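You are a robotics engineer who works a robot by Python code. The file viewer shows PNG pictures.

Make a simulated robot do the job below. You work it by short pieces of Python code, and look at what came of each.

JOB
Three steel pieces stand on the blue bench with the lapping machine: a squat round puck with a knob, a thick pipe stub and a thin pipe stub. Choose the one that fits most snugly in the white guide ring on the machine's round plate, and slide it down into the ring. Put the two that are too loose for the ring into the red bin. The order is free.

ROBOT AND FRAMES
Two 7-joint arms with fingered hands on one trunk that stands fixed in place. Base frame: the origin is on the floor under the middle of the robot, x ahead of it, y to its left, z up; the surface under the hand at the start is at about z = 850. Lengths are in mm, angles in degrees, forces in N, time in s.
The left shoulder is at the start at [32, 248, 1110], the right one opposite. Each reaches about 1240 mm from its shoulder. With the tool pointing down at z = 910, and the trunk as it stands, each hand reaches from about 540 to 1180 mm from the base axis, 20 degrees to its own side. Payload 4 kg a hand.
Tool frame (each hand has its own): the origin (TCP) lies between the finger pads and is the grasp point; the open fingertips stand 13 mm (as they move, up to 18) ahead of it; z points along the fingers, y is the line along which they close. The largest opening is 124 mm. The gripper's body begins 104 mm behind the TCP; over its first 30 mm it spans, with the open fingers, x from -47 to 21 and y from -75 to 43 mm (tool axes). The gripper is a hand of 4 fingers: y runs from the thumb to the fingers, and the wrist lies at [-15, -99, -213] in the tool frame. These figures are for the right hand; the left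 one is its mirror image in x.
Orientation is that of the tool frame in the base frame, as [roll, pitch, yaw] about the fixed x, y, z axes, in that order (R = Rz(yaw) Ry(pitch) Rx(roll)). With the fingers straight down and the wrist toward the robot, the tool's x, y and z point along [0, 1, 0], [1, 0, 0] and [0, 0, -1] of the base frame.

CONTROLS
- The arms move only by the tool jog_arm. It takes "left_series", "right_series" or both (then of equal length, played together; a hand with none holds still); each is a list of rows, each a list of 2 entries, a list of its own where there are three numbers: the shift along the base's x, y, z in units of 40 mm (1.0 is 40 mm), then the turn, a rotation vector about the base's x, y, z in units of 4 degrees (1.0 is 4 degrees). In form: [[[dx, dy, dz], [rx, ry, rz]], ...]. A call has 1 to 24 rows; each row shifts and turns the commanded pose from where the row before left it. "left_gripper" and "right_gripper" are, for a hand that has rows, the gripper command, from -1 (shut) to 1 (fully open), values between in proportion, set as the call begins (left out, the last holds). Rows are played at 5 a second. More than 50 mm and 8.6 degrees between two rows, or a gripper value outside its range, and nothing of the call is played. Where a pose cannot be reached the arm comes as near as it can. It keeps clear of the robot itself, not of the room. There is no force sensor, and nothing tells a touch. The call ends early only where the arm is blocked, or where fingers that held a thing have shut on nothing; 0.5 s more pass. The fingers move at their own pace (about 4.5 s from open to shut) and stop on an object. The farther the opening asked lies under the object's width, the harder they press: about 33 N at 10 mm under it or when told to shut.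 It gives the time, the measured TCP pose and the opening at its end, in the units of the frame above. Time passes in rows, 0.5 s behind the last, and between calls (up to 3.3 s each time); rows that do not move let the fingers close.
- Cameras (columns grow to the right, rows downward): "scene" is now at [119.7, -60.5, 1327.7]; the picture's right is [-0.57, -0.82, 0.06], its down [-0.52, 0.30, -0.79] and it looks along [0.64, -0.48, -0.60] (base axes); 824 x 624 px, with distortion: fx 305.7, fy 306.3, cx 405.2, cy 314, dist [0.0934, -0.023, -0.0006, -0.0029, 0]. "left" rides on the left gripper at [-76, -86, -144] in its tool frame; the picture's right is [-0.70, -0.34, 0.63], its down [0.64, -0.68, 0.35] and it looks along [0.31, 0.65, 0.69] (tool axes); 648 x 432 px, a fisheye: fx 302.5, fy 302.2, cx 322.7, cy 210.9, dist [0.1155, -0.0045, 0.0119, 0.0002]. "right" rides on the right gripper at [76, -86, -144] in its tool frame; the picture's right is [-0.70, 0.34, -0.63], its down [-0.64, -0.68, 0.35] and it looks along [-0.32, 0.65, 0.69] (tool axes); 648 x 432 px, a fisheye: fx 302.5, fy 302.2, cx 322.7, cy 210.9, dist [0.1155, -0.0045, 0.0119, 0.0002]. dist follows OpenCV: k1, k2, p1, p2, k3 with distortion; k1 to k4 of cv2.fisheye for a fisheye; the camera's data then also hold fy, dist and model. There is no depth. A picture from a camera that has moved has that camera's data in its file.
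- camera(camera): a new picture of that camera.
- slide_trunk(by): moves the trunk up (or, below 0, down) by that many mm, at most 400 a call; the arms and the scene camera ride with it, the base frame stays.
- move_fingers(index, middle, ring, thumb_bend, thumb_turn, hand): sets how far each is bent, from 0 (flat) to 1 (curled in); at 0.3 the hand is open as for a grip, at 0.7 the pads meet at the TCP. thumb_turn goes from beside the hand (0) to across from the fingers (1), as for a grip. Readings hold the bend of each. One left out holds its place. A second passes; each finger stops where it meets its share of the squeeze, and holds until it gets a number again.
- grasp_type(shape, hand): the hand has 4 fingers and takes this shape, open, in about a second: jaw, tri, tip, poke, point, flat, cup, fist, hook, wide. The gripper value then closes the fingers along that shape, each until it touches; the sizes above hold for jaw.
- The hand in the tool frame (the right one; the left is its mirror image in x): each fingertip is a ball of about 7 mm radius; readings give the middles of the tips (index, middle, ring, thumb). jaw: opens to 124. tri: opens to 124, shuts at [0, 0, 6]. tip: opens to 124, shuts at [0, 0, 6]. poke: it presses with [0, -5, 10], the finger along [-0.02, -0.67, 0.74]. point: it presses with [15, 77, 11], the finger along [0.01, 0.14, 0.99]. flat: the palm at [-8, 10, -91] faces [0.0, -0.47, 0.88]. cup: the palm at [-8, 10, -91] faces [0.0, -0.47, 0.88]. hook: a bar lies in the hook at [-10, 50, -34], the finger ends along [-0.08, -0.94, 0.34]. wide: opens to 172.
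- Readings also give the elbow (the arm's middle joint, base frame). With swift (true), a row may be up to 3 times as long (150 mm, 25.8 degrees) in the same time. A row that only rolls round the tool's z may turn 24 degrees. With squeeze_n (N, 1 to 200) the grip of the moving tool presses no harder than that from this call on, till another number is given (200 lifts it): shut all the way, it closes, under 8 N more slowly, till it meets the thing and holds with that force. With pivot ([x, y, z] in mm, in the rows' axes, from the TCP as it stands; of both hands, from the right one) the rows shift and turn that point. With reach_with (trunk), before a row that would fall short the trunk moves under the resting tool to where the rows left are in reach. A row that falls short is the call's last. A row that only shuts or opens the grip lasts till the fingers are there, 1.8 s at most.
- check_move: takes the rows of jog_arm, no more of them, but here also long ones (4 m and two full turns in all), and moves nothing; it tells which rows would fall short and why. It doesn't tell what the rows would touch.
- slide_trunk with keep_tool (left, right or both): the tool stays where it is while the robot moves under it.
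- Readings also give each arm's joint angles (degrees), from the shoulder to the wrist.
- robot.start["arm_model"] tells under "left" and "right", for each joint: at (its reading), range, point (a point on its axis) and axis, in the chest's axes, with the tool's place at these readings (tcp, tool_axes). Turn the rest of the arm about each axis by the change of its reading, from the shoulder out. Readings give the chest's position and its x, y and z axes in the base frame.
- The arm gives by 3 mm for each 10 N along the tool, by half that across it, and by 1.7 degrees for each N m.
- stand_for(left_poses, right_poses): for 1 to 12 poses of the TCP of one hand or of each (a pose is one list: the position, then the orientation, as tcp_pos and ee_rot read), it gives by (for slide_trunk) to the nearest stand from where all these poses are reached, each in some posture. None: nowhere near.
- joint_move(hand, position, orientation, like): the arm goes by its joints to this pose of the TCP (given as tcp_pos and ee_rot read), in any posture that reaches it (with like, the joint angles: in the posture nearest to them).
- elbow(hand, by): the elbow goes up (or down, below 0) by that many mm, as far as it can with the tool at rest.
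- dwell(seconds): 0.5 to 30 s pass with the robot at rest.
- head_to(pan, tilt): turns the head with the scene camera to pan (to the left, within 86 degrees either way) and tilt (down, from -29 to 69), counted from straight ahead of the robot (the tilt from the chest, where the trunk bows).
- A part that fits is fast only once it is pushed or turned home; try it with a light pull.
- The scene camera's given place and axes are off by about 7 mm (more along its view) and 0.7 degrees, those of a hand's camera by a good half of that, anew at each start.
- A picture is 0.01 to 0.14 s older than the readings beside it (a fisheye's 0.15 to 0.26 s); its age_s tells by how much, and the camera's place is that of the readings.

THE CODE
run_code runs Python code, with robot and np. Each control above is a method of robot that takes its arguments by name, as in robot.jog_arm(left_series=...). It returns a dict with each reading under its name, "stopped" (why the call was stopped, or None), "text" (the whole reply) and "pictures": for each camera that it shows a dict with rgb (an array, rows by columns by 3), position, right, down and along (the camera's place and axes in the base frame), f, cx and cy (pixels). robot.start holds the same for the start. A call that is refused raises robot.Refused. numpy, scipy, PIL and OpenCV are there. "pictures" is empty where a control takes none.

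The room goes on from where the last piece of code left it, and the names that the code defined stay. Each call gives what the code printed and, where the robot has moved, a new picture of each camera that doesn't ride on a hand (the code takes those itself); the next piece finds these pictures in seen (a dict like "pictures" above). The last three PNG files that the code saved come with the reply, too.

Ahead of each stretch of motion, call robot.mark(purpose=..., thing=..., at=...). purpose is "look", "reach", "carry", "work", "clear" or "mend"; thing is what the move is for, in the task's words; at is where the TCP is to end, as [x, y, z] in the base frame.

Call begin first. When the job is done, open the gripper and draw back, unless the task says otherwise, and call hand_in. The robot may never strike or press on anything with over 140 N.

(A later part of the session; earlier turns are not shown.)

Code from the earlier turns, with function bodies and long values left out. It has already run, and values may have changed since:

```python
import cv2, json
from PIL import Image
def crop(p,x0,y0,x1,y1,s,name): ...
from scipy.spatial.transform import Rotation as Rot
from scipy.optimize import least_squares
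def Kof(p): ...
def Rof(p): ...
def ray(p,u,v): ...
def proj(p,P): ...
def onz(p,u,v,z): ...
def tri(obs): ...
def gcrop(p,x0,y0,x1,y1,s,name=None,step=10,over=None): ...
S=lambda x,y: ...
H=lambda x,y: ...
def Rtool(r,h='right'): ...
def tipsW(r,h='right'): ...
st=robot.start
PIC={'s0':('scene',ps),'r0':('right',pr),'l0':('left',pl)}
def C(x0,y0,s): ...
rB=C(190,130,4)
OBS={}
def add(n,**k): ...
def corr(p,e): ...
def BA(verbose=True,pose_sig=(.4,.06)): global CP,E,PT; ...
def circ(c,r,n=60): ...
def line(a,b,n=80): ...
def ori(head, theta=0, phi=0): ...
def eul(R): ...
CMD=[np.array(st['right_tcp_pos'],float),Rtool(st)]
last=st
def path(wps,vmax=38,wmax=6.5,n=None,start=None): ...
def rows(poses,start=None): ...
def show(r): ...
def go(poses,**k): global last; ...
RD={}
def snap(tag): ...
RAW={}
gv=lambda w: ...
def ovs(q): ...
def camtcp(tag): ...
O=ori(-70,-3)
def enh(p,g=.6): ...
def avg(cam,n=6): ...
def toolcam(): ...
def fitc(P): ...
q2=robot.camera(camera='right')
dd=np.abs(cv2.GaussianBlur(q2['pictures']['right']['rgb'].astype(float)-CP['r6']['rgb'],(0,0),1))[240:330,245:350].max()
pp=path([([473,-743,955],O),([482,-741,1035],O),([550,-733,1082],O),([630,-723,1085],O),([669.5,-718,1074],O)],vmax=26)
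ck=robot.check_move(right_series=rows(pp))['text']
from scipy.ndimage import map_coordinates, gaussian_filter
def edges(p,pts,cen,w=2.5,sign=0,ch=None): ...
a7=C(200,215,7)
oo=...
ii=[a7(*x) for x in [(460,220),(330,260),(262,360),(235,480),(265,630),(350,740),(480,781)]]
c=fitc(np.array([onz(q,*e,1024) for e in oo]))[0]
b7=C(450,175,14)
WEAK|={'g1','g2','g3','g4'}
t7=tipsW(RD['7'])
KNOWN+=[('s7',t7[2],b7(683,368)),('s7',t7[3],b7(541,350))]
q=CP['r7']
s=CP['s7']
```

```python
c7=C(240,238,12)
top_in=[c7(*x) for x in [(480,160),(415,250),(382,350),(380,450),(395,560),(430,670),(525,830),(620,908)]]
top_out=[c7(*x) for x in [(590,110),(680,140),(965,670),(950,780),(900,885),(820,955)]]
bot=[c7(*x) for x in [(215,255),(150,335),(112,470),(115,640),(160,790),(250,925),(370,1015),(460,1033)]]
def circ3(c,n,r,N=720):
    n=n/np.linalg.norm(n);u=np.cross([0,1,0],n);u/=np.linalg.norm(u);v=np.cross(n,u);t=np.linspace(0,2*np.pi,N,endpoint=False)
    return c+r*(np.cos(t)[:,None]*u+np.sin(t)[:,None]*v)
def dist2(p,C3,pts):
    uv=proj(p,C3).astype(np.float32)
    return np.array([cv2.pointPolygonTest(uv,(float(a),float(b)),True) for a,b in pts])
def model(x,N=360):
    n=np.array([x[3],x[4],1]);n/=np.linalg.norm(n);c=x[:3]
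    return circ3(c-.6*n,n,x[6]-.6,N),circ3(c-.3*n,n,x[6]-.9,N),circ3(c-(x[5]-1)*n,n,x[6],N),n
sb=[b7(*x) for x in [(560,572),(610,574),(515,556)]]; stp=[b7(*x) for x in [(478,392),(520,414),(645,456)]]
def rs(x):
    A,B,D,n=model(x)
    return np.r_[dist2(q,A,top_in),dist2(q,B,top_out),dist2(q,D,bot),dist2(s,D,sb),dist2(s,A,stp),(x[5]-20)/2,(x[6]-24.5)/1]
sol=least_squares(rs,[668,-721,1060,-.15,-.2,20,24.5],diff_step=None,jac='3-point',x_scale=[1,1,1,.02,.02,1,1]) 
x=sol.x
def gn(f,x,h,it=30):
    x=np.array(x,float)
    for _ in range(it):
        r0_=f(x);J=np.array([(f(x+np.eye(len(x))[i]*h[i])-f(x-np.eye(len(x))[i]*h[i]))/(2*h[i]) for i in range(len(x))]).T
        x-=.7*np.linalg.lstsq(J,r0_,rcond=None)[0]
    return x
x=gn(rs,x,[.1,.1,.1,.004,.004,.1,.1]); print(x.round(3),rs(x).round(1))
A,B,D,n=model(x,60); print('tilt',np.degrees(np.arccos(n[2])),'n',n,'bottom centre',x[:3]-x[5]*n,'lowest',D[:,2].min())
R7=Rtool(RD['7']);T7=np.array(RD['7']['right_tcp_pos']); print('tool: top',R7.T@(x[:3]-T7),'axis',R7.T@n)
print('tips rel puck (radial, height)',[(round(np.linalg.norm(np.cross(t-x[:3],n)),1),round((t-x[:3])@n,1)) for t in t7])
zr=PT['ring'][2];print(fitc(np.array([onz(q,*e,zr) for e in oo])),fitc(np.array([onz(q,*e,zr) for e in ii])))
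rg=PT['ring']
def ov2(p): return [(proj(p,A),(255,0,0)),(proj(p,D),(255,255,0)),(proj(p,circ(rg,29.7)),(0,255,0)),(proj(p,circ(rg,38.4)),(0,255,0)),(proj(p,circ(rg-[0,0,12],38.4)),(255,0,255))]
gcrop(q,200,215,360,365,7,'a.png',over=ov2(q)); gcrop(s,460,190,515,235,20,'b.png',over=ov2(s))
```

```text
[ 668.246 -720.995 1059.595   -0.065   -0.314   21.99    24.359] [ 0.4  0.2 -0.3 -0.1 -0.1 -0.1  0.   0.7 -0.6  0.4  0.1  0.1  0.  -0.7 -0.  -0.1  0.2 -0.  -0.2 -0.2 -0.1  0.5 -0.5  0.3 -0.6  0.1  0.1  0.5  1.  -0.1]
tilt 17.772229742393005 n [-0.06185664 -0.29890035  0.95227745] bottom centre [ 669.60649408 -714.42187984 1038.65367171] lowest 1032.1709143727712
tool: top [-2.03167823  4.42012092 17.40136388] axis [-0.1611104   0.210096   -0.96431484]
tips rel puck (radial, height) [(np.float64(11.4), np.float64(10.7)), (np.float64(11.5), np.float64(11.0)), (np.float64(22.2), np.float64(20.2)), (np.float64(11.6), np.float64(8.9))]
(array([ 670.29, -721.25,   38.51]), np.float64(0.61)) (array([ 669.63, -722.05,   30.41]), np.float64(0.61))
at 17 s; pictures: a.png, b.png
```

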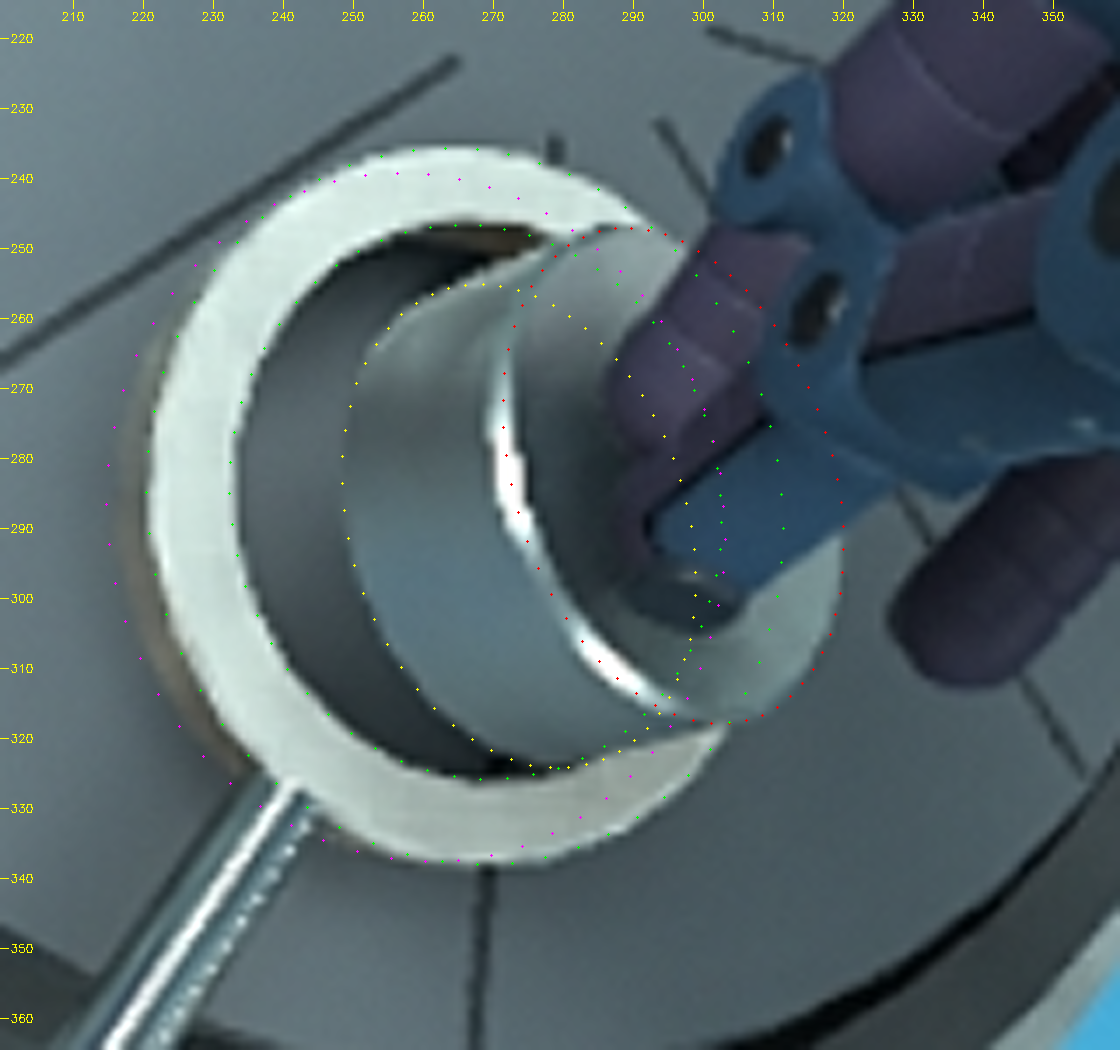

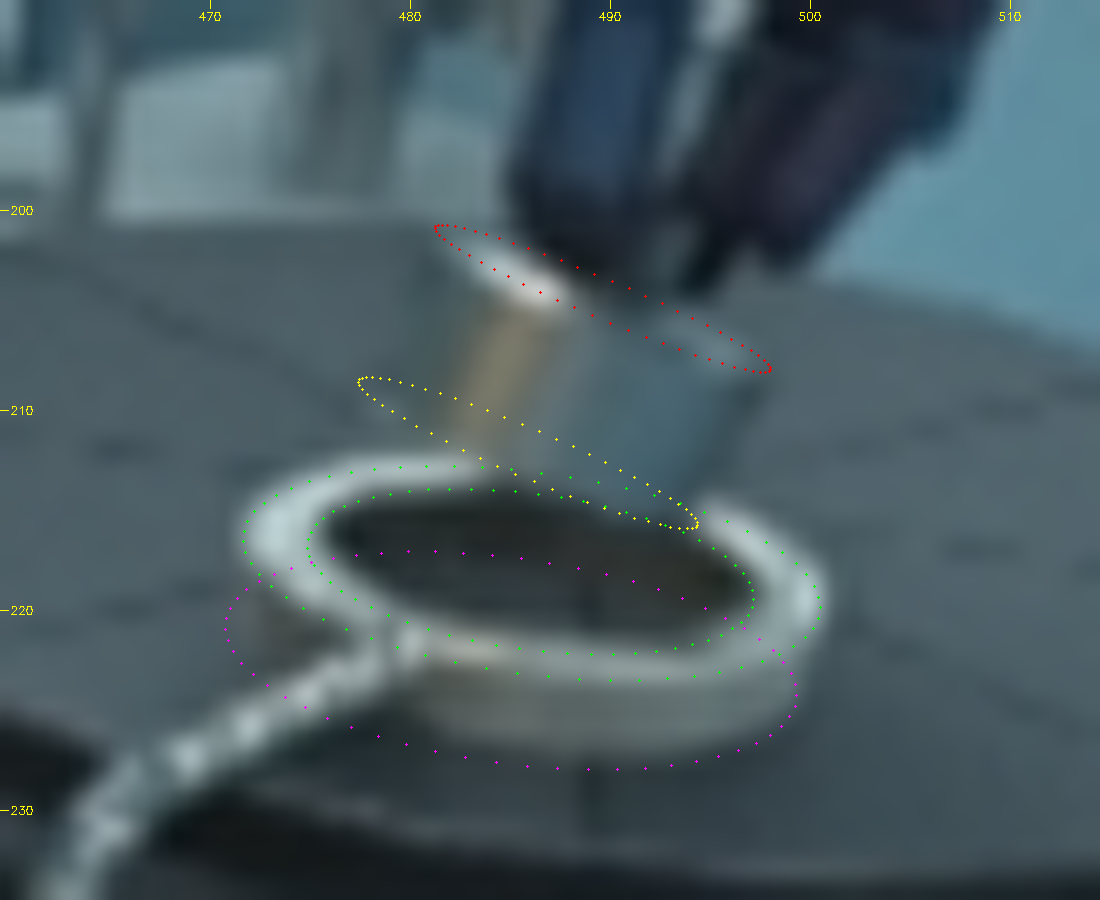

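```python
robot.mark(purpose='carry',thing='squat round puck into the white guide ring',at=[672,-712,1049])
com=x[:3]-11*n; ax=np.cross(n,[0,0,1]);ax/=np.linalg.norm(ax)
dlt=CMD[0]-T7; Rc=CMD[1].copy()
pp=[]
for c_,a_ in [([669.7,-720.3,1047],4.5),([670,-721.5,1042],11.5),([670,-721.5,1036],17),([670,-721.5,1029.5],18),([670,-721.5,1024.5],18),([670,-721.5,1022],18)]:
    Q=Rot.from_rotvec(np.radians(a_)*ax).as_matrix(); pp.append((np.array(c_)+Q@(T7-com)+dlt,Q@Rc))
print(pp[-1][0]-dlt)
r=go(pp)
q,s=snap('8'); show(RD['8'])
def ov3(p): return [(proj(p,circ([rg[0],rg[1],1033],24)),(255,0,0)),(proj(p,circ(rg,29.7)),(0,255,0))]
gcrop(q,225,205,385,355,7,'a.png',over=ov3(q)); gcrop(s,460,190,515,235,20,'b.png',over=ov3(s))
```

```text
[ 671.82481053 -712.32969962 1048.48745988]
stopped None
time_s 18.4
right_tcp_pos [670.8, -712.0, 1047.1]
right_ee_rot [167.3, 9.4, 18.6]
right_grip_width 0.0
right_bend [0.71, 0.61, 0.72, 0.7, 1.0]
right_fingertips [[5.9, 1.2, 4.3], [-7.7, 17.1, 9.7], [-25.8, 0.3, -0.5], [-1.4, -4.8, 6.1]]
right_joint angles [-25.5, 114.2, 30.4, 101.0, 60.1, -94.3, 90.8]
right_elbow [180.5, -718.3, 1288.8]
chest position [-2.0, -4.4, 1111.3]
cmd [ 672.3 -713.3 1045.3] [167.5   9.3  18.7]
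stopped None
time_s 18.4
right_tcp_pos [670.8, -712.0, 1047.1]
right_ee_rot [167.3, 9.4, 18.6]
right_grip_width 0.0
right_bend [0.71, 0.61, 0.72, 0.7, 1.0]
right_fingertips [[5.9, 1.2, 4.3], [-7.7, 17.1, 9.7], [-25.8, 0.3, -0.5], [-1.4, -4.8, 6.1]]
right_joint angles [-25.5, 114.2, 30.4, 101.0, 60.1, -94.3, 90.8]
right_elbow [180.5, -718.3, 1288.8]
chest position [-2.0, -4.4, 1111.3]
at 18 s; pictures: scene, a.png, b.png
```

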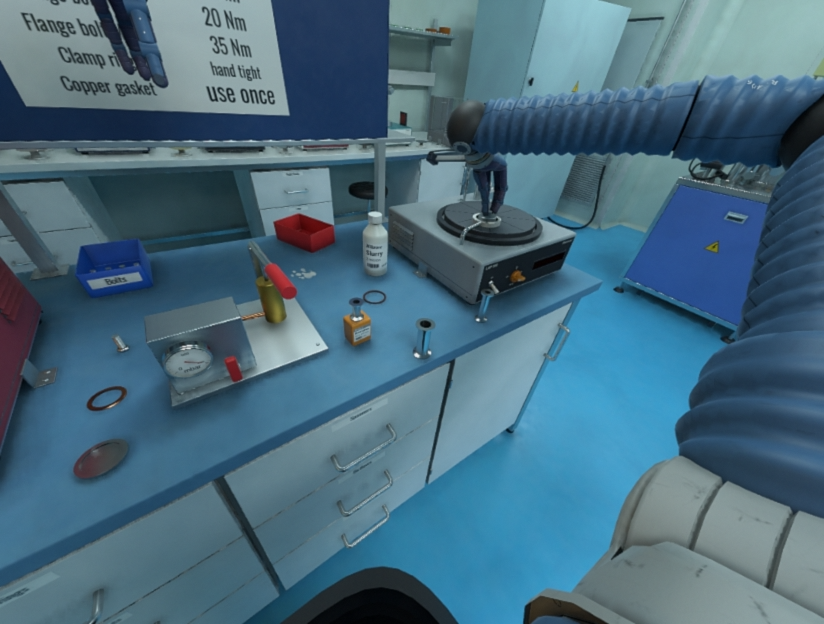

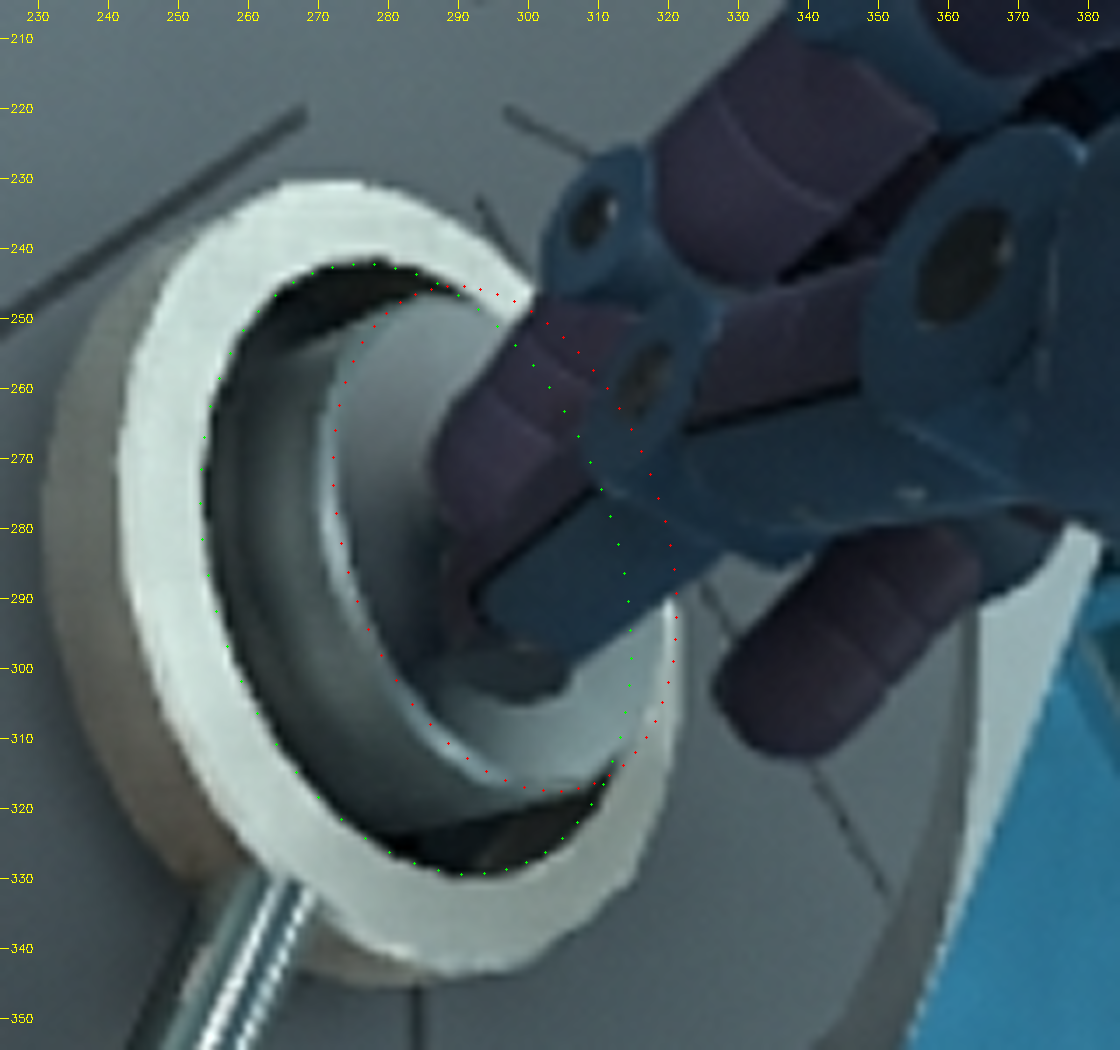

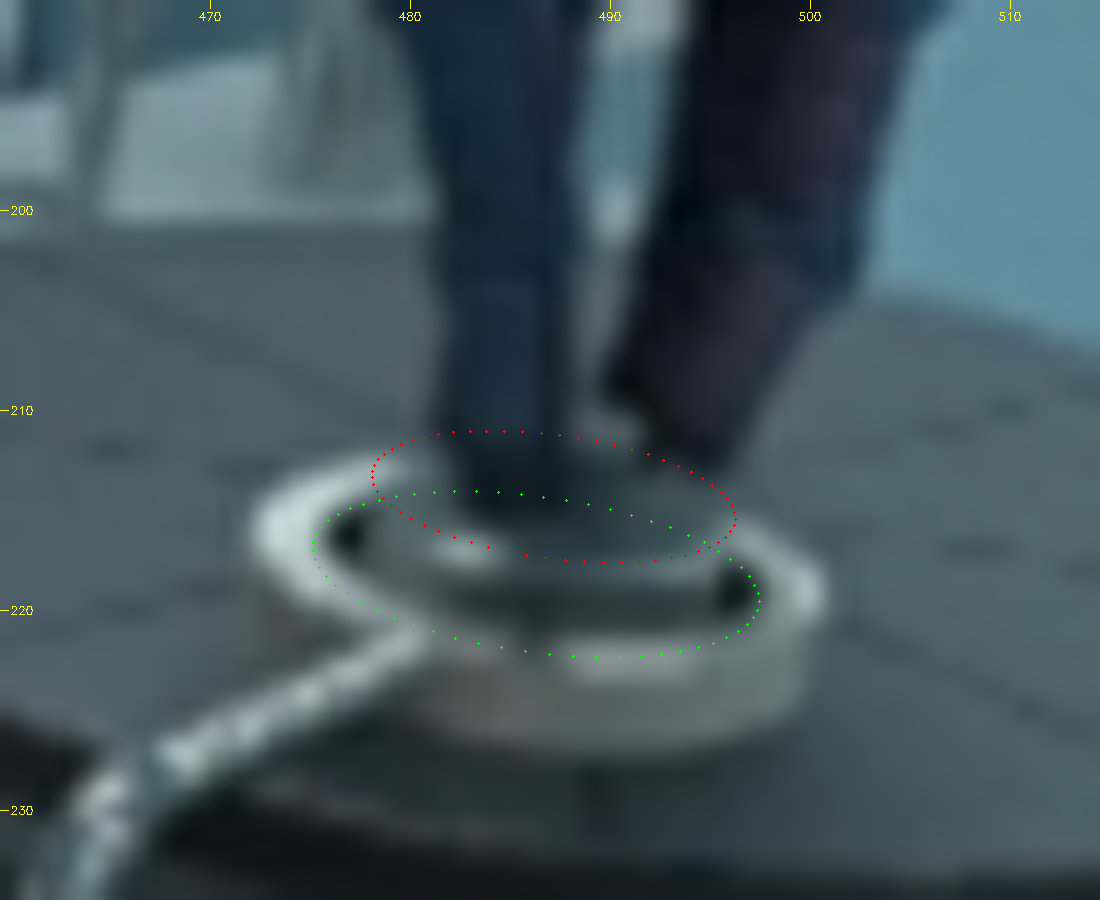

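```python
a8=C(225,205,7)
oo8=[a8(*x) for x in [(330,180),(200,220),(135,360),(120,520),(160,720),(240,855),(400,965),(480,972),(600,905),(665,790),(450,215)]]
c=fitc(np.array([onz(q,*e,1022.6) for e in oo8]));print(c);c=c[0]
print('ring',tri([(CP['r7'],*OBS['ring']['r7']),(q,*proj(q,[c[0],c[1],1022.6])[0])]))
for u,v in [((458,62),(304,114)),((709,32),(505,110)),((659,121),(479,200))]:
    print(tri([(CP['r7'],*a7(*u)),(q,*a8(*v))]))
for z in (1012,1010,1008,1006):
    print(z,[np.linalg.norm(onz(q,*a8(*e),z)[:2]-c[:2]).round(1) for e in [(80,350),(42,520),(70,710),(150,860)]])
gcrop(enh(q),225,205,385,355,7,'a.png')
crop(q,0,0,648,432,2,'c.png')
```

```text
(array([ 670.59, -720.64,   38.53]), np.float64(0.76))
ring (array([ 670.1, -721.9, 1021.5]), [0.0, 0.0])
(array([ 710.2, -758. , 1007.3]), [0.2, 0.2])
(array([ 695.5, -794.1, 1006.6]), [0.6, 0.6])
(array([ 689.6, -778.6, 1007.2]), [0.1, 0.1])
1012 [np.float64(37.3), np.float64(37.5), np.float64(38.3), np.float64(38.7)]
1010 [np.float64(36.3), np.float64(36.0), np.float64(36.6), np.float64(37.3)]
1008 [np.float64(35.4), np.float64(34.5), np.float64(35.0), np.float64(35.8)]
1006 [np.float64(34.7), np.float64(33.0), np.float64(33.3), np.float64(34.5)]
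at 18 s; pictures: a.png, c.png
```

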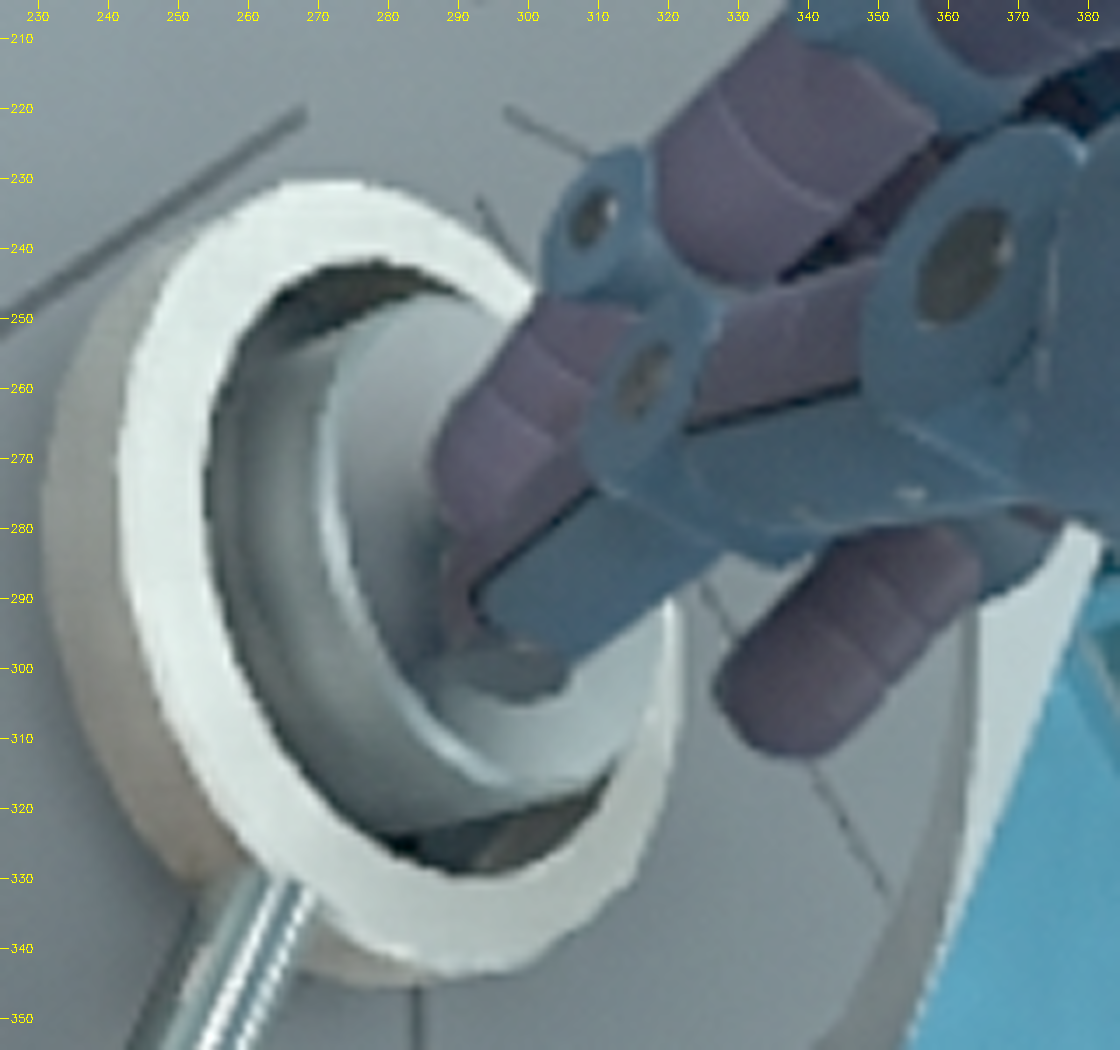

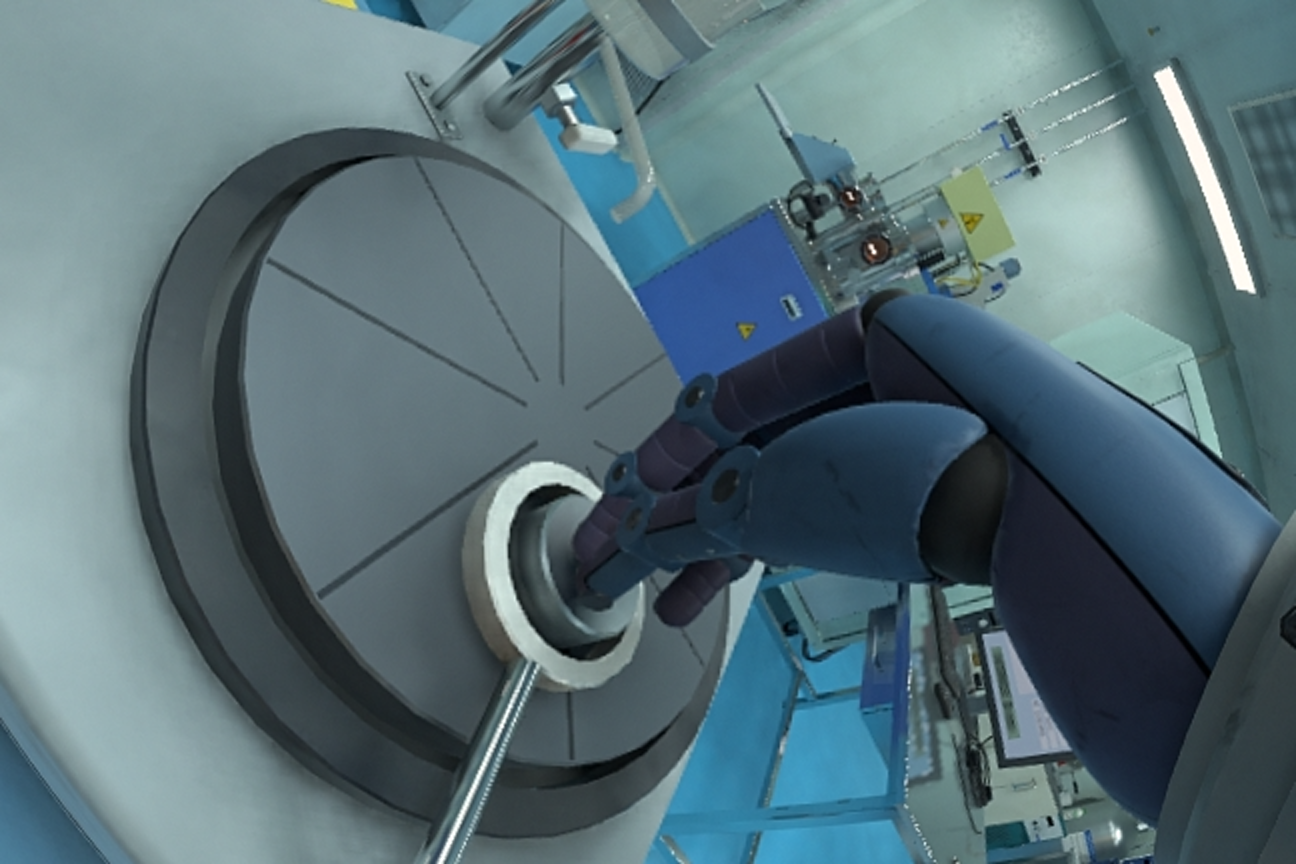

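```python
robot.mark(purpose='carry',thing='squat round puck into the white guide ring',at=[671,-712,1044])
r=go([(CMD[0]+[.3,0,-3],CMD[1])])
q,s=snap('9'); show(RD['9'])
gcrop(enh(q),225,205,385,355,7,'a.png')
```

```text
stopped None
time_s 18.8
right_tcp_pos [671.0, -712.1, 1046.7]
right_ee_rot [167.2, 9.4, 18.6]
right_grip_width 0.0
right_bend [0.71, 0.61, 0.72, 0.7, 1.0]
right_fingertips [[5.9, 1.2, 4.3], [-7.7, 17.1, 9.7], [-25.8, 0.3, -0.5], [-1.4, -4.8, 6.1]]
right_joint angles [-25.7, 114.2, 30.3, 100.9, 60.0, -94.1, 90.9]
right_elbow [180.5, -718.3, 1288.8]
chest position [-2.8, -5.3, 1112.1]
cmd [ 672.6 -713.3 1042.3] [167.5   9.3  18.7]
stopped None
time_s 18.8
right_tcp_pos [671.0, -712.1, 1046.7]
right_ee_rot [167.2, 9.4, 18.6]
right_grip_width 0.0
right_bend [0.71, 0.61, 0.72, 0.7, 1.0]
right_fingertips [[5.9, 1.2, 4.3], [-7.7, 17.1, 9.7], [-25.8, 0.3, -0.5], [-1.4, -4.8, 6.1]]
right_joint angles [-25.7, 114.2, 30.3, 100.9, 60.0, -94.1, 90.9]
right_elbow [180.5, -718.3, 1288.8]
chest position [-2.8, -5.3, 1112.1]
at 19 s; pictures: scene, a.png
```

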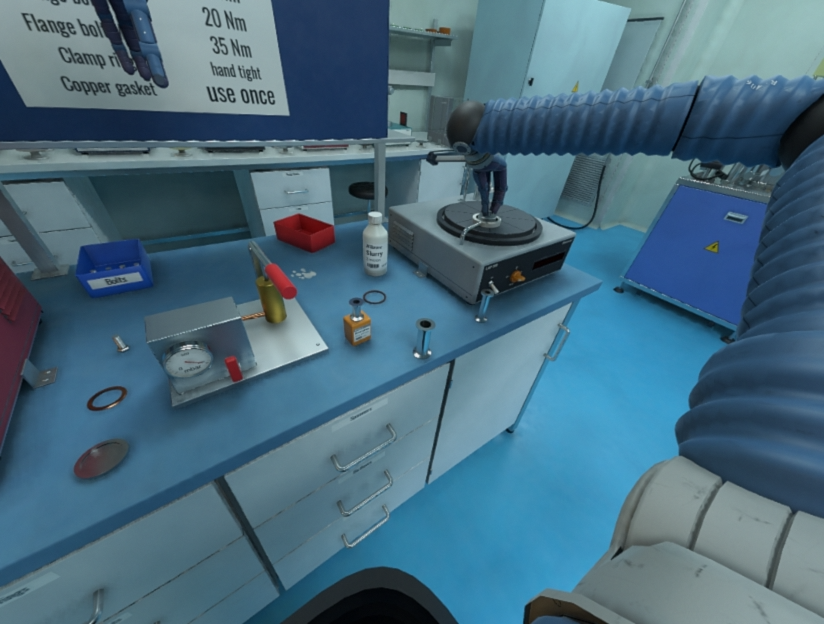

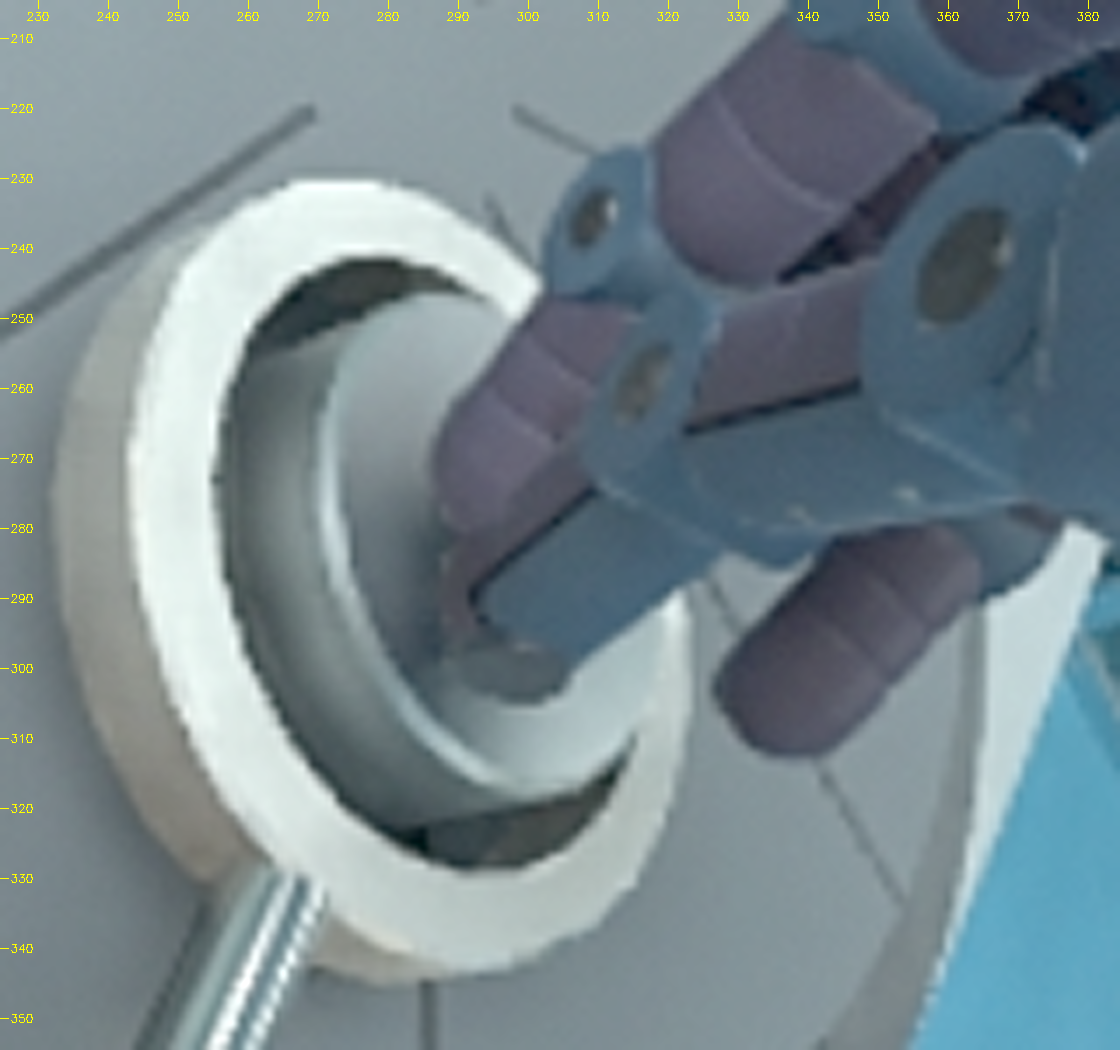

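```python
robot.mark(purpose='clear',thing='squat round puck with a knob',at=[662,-703,1095])
b=CMD[0].copy();Rc=CMD[1].copy()
pp=[(b+np.array(d,float),Rc) for d in ([0,0,0],[0,0,0],[0,0,0],[0,0,1],[0,0,3],[0,1,10],[-1,2,23],[-4,5,38],[-9,9,50])]
r=go(pp,right_gripper=gv(48))
q,s=snap('10'); show(RD['10'])
def ov3(p): return [(proj(p,circ([rg[0],rg[1],1030],24)),(255,0,0)),(proj(p,circ(rg,29.7)),(0,255,0))]
gcrop(q,160,190,340,350,6,'a.png',over=ov3(q)); gcrop(s,460,190,515,235,20,'b.png')
```

```text
stopped None
time_s 23.0
right_tcp_pos [663.9, -702.0, 1092.6]
right_ee_rot [167.2, 9.3, 18.6]
right_grip_width 48.7
right_bend [0.55, 0.54, 0.55, 0.54, 1.0]
right_fingertips [[7.5, 30.5, 5.3], [-9.6, 30.2, 4.8], [-26.0, 32.3, 0.0], [0.5, -33.6, 7.4]]
right_joint angles [-22.8, 114.4, 32.3, 101.1, 61.4, -97.6, 88.2]
right_elbow [171.4, -715.2, 1301.3]
chest position [-2.9, -5.3, 1112.5]
cmd [ 663.6 -704.3 1092.3] [167.5   9.3  18.7]
stopped None
time_s 23.0
right_tcp_pos [663.9, -702.0, 1092.6]
right_ee_rot [167.2, 9.3, 18.6]
right_grip_width 48.7
right_bend [0.55, 0.54, 0.55, 0.54, 1.0]
right_fingertips [[7.5, 30.5, 5.3], [-9.6, 30.2, 4.8], [-26.0, 32.3, 0.0], [0.5, -33.6, 7.4]]
right_joint angles [-22.8, 114.4, 32.3, 101.1, 61.4, -97.6, 88.2]
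right_elbow [171.4, -715.2, 1301.3]
chest position [-2.9, -5.3, 1112.5]
at 23 s; pictures: scene, a.png, b.png
```

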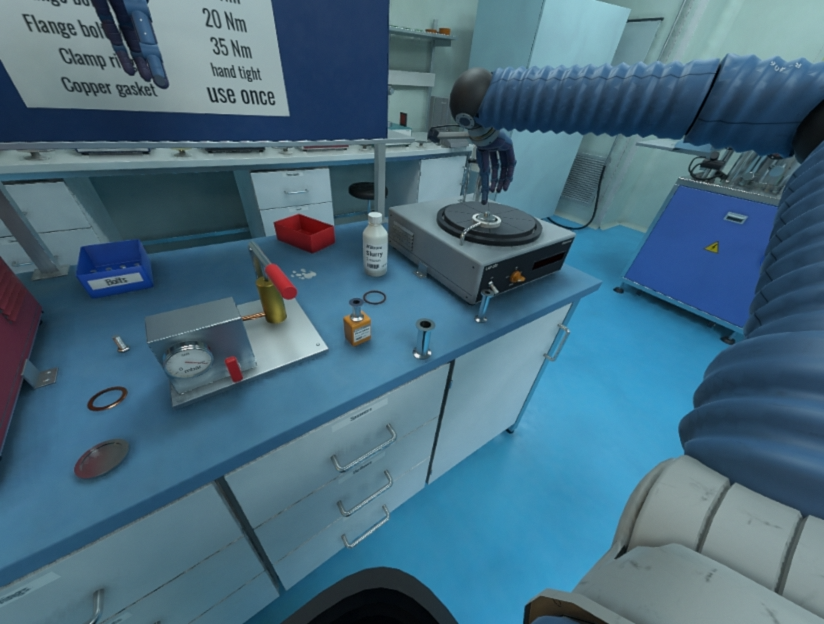

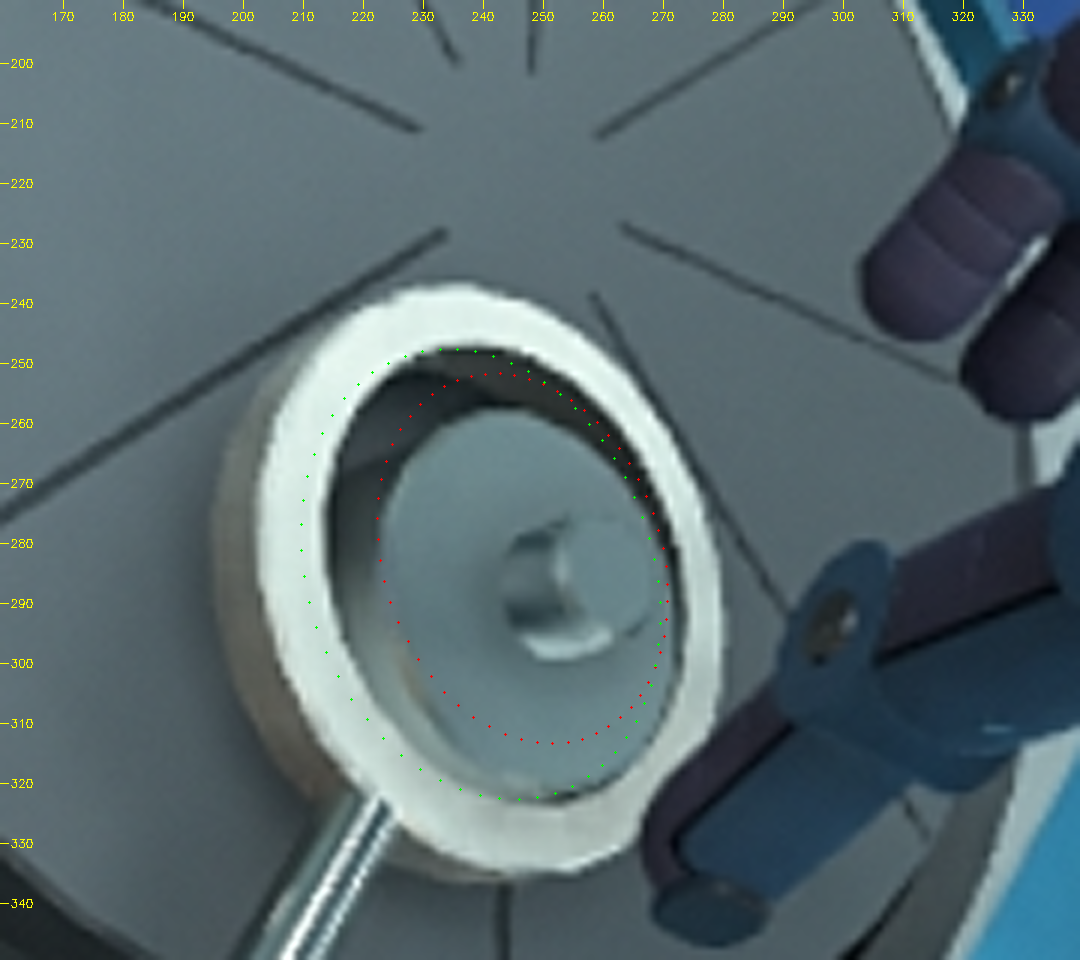

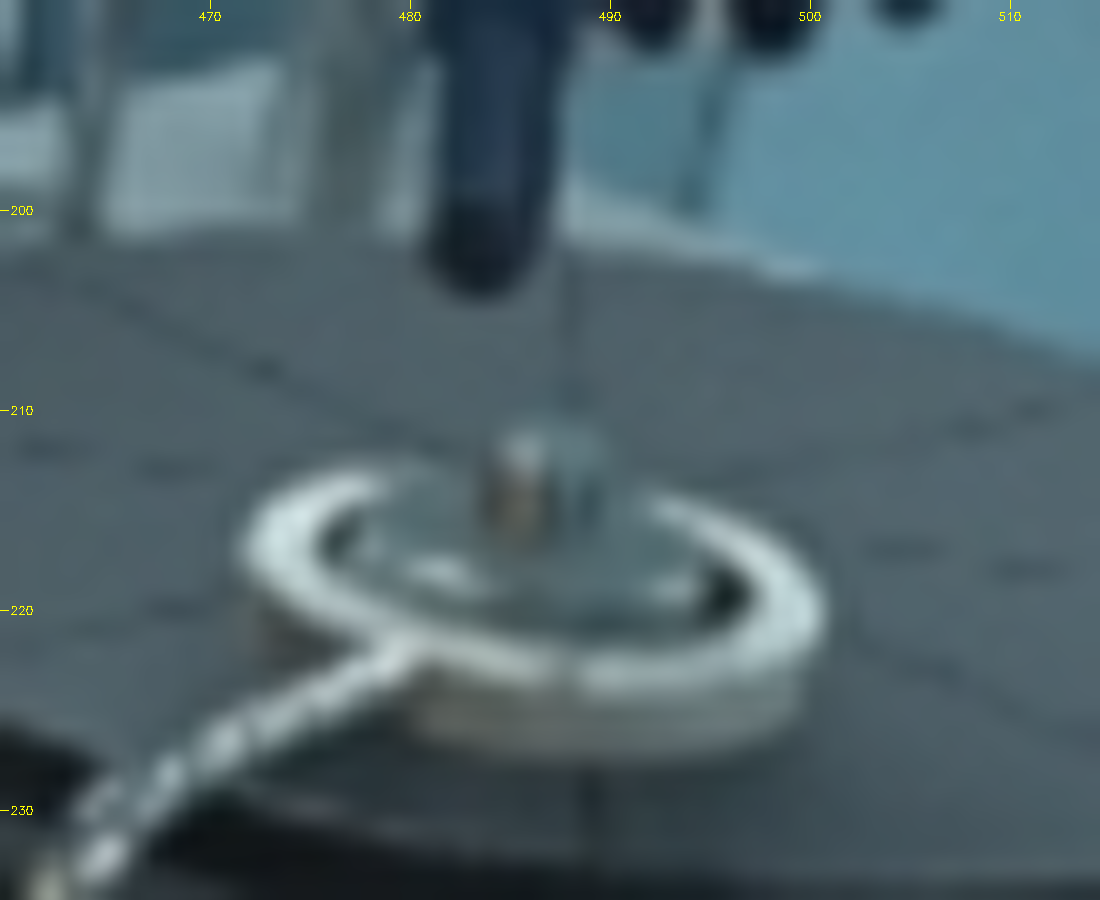

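```python
q,s=snap('11'); print(RAW['r10'][1]['position'],RAW['r11'][1]['position'],camtcp('11'),RAW['r11'][1]['age_s'])
gr=np.array([[710.2,-758,1007.3],[695.5,-794.1,1006.6],[689.6,-778.6,1007.2]]); rg2=np.array([670.1,-721.9,1021.5])
def ov4(p): return [(proj(p,gr),(255,0,0)),(proj(p,circ(rg2,38.7)),(0,255,0)),(proj(p,circ(rg2,30)),(0,255,0))]
gcrop(enh(q,.8),180,195,300,345,7,'a.png',over=ov4(q))
ims=[gcrop(CP[k],455,198,510,234,12,over=ov4(CP[k])) for k in ('s1','s7','s9','s11')]
Image.fromarray(np.vstack([np.hstack(ims[:2]),np.hstack(ims[2:])])).save('b.png')
crop(q,0,0,648,432,2,'c.png')
```

```text
[ 716.8 -563.  1202.7] [ 716.8 -563.  1202.7] [ 664.05183935 -702.89740913 1095.20885401] 0.163
at 23 s; pictures: a.png, b.png, c.png
```

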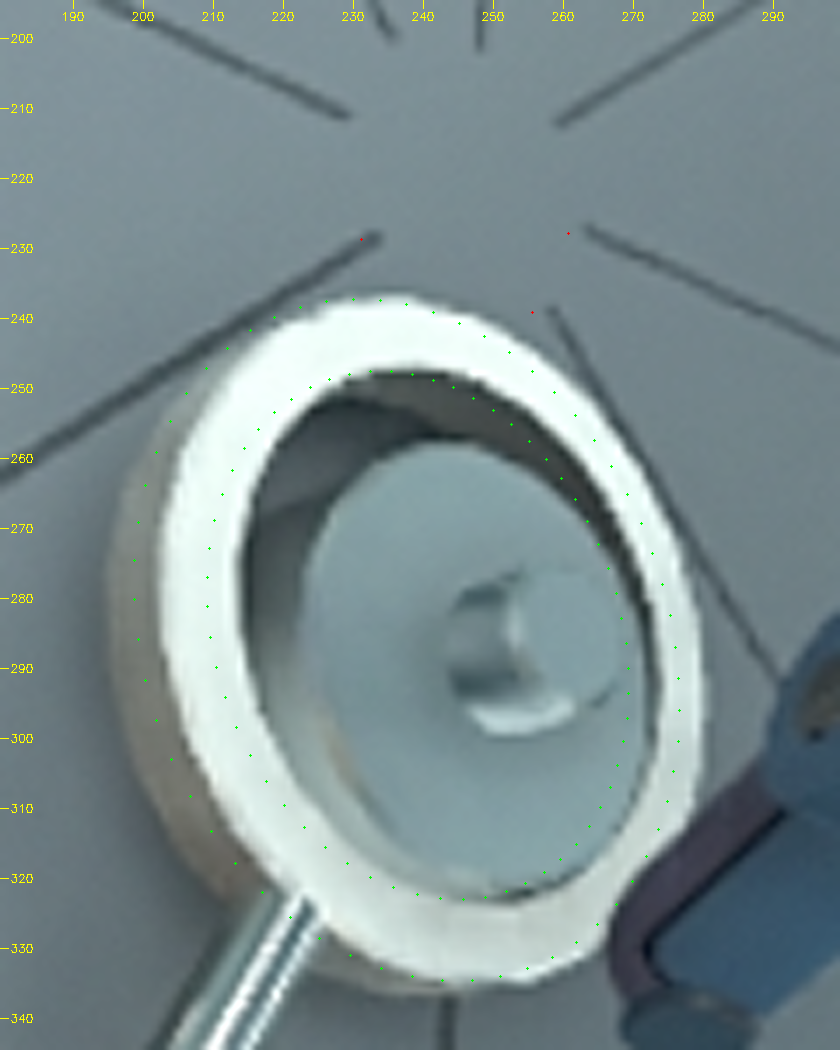

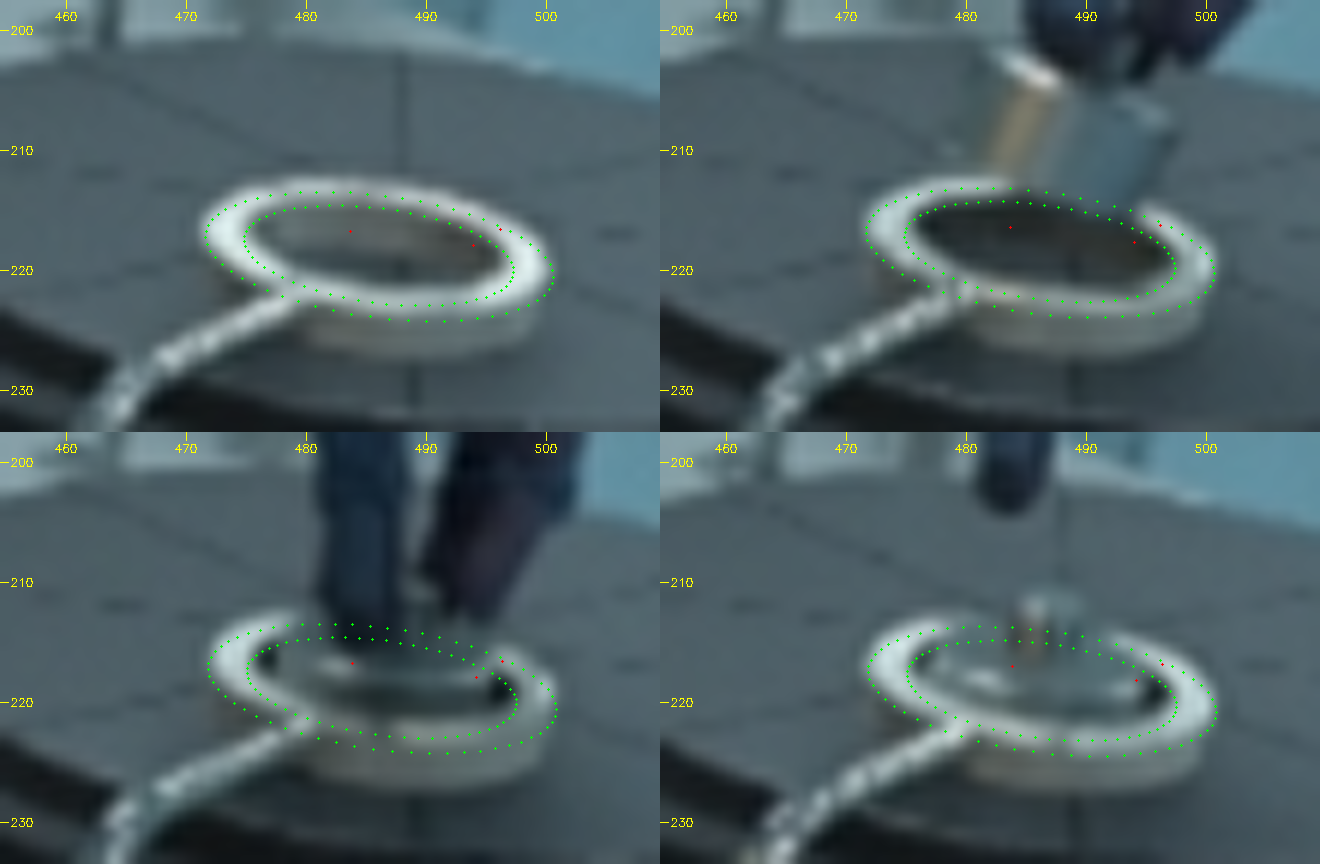

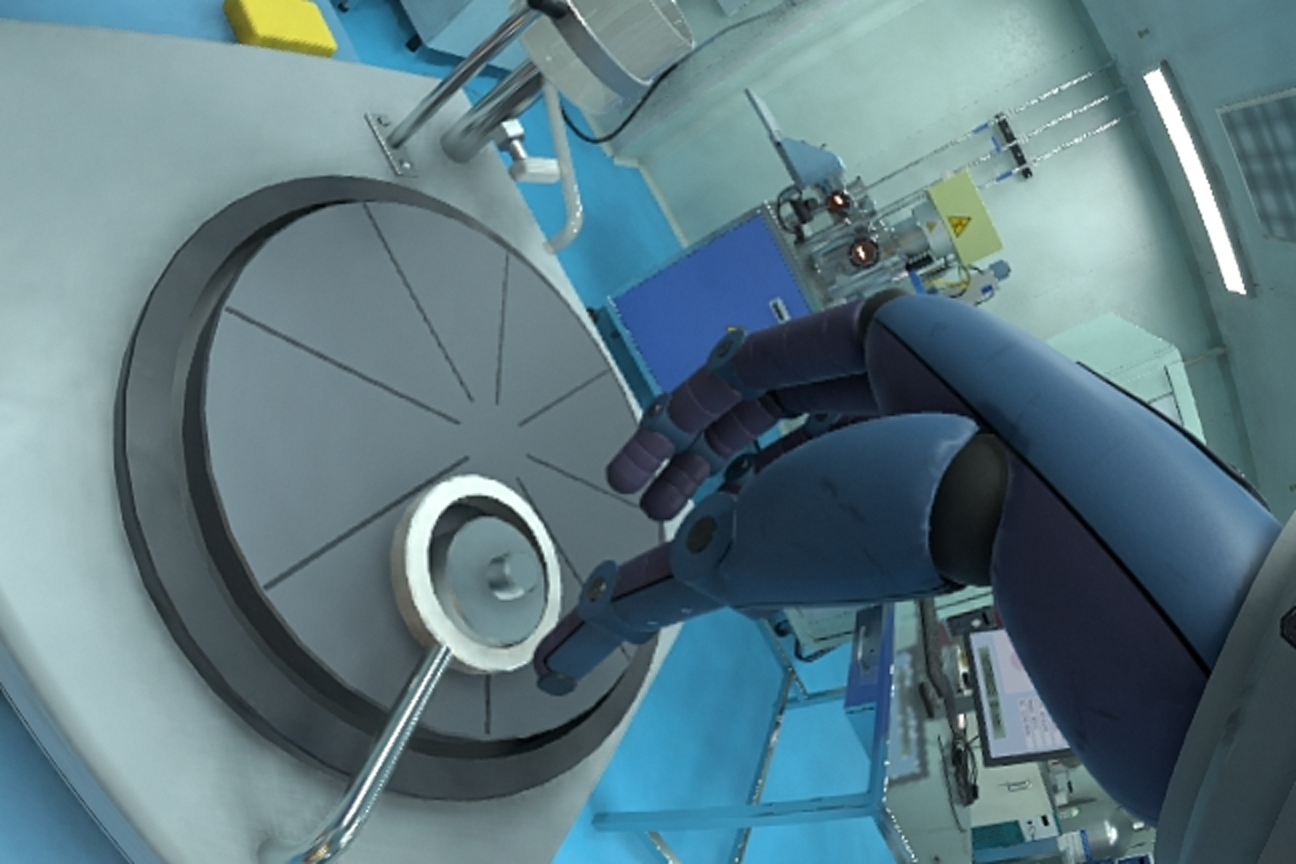

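```python
a11=C(180,195,7)
# re-anchor this view on the grooves
guv=np.array([a11(380,237),a11(584,228),a11(550,308)])
def rr(d):
    p=dict(q);p['position']=q['position']+d;return np.r_[(proj(p,gr)-guv).ravel()/.4,d/2]
d=gn(rr,[0,0,0],[.1]*3); qq=dict(q);qq['position']=q['position']+d;print(d)
te=[a11(*x) for x in [(440,439),(370,465),(325,525),(302,600),(312,700),(350,790),(420,865),(520,888),(590,850),(635,770),(647,690),(600,545),(520,462)]]
ke=[a11(*x) for x in [(553,566),(510,610),(512,665),(560,712),(605,700),(628,660),(605,595)]]
def rp(x):
    n=np.array([x[3],x[4],1]);n/=np.linalg.norm(n)
    return np.r_[dist2(qq,circ3(x[:3],n,23.8,200),te),dist2(qq,circ3(x[:3]+12.5*n,n,7.5,100),ke),(proj(s,x[:3]+12.5*n)[0]-[487,212.4])]
x=gn(rp,[667,-718,1029,0,0],[.1,.1,.1,.004,.004]);print(x.round(3),rp(x).round(1),'offset',np.hypot(*(x[:2]-rg2[:2])))
# arm model
AM=st['arm_model']['right']
def fk(qd,r):
    Cx=np.array(r['chest axes']).T;Cp=np.array(r['chest position'])
    R=np.eye(3);t=np.zeros(3);pts=[]
    for a,p0,ax_,v in zip(AM['at'],AM['point'],AM['axis'],qd):
        p0=np.array(p0);pts.append(R@p0+t)
        Q=Rot.from_rotvec(np.radians(v-a)*np.array(ax_)).as_matrix()
        t=t+R@(p0-Q@p0);R=R@Q
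    return Cx@(R@AM['tcp']+t)+Cp,Cx@R@np.array(AM['tool_axes']).T,np.array(pts)@Cx.T+Cp
T,R,J=fk(last['right_joint angles'],last);print(T,eul(R),J.round())
```

```text
[ 0.88914834  1.49622478 -1.67852133]
[ 667.52  -713.884 1031.359   -0.037    0.033] [-0.5 -0.6 -0.2 -0.3  0.4  0.4 -0.1 -0.3 -0.   0.1 -0.2  0.5  0.1 -0.1 -0.3 -0.8 -0.4 -0.4 -1.3 -0.4 -0.2 -1. ] offset 8.421047746344886
[ 658.00908496 -698.99976091 1102.73584541] [166.94925392   9.19907734  18.43522149] [[  32. -163. 1110.]
 [  32. -249. 1110.]
 [  63. -391. 1167.]
 [ 171. -714. 1299.]
 [ 327. -685. 1305.]
 [ 626. -557. 1288.]
 [ 634. -599. 1253.]]
at 23 s; pictures: none, as the robot has not moved
```

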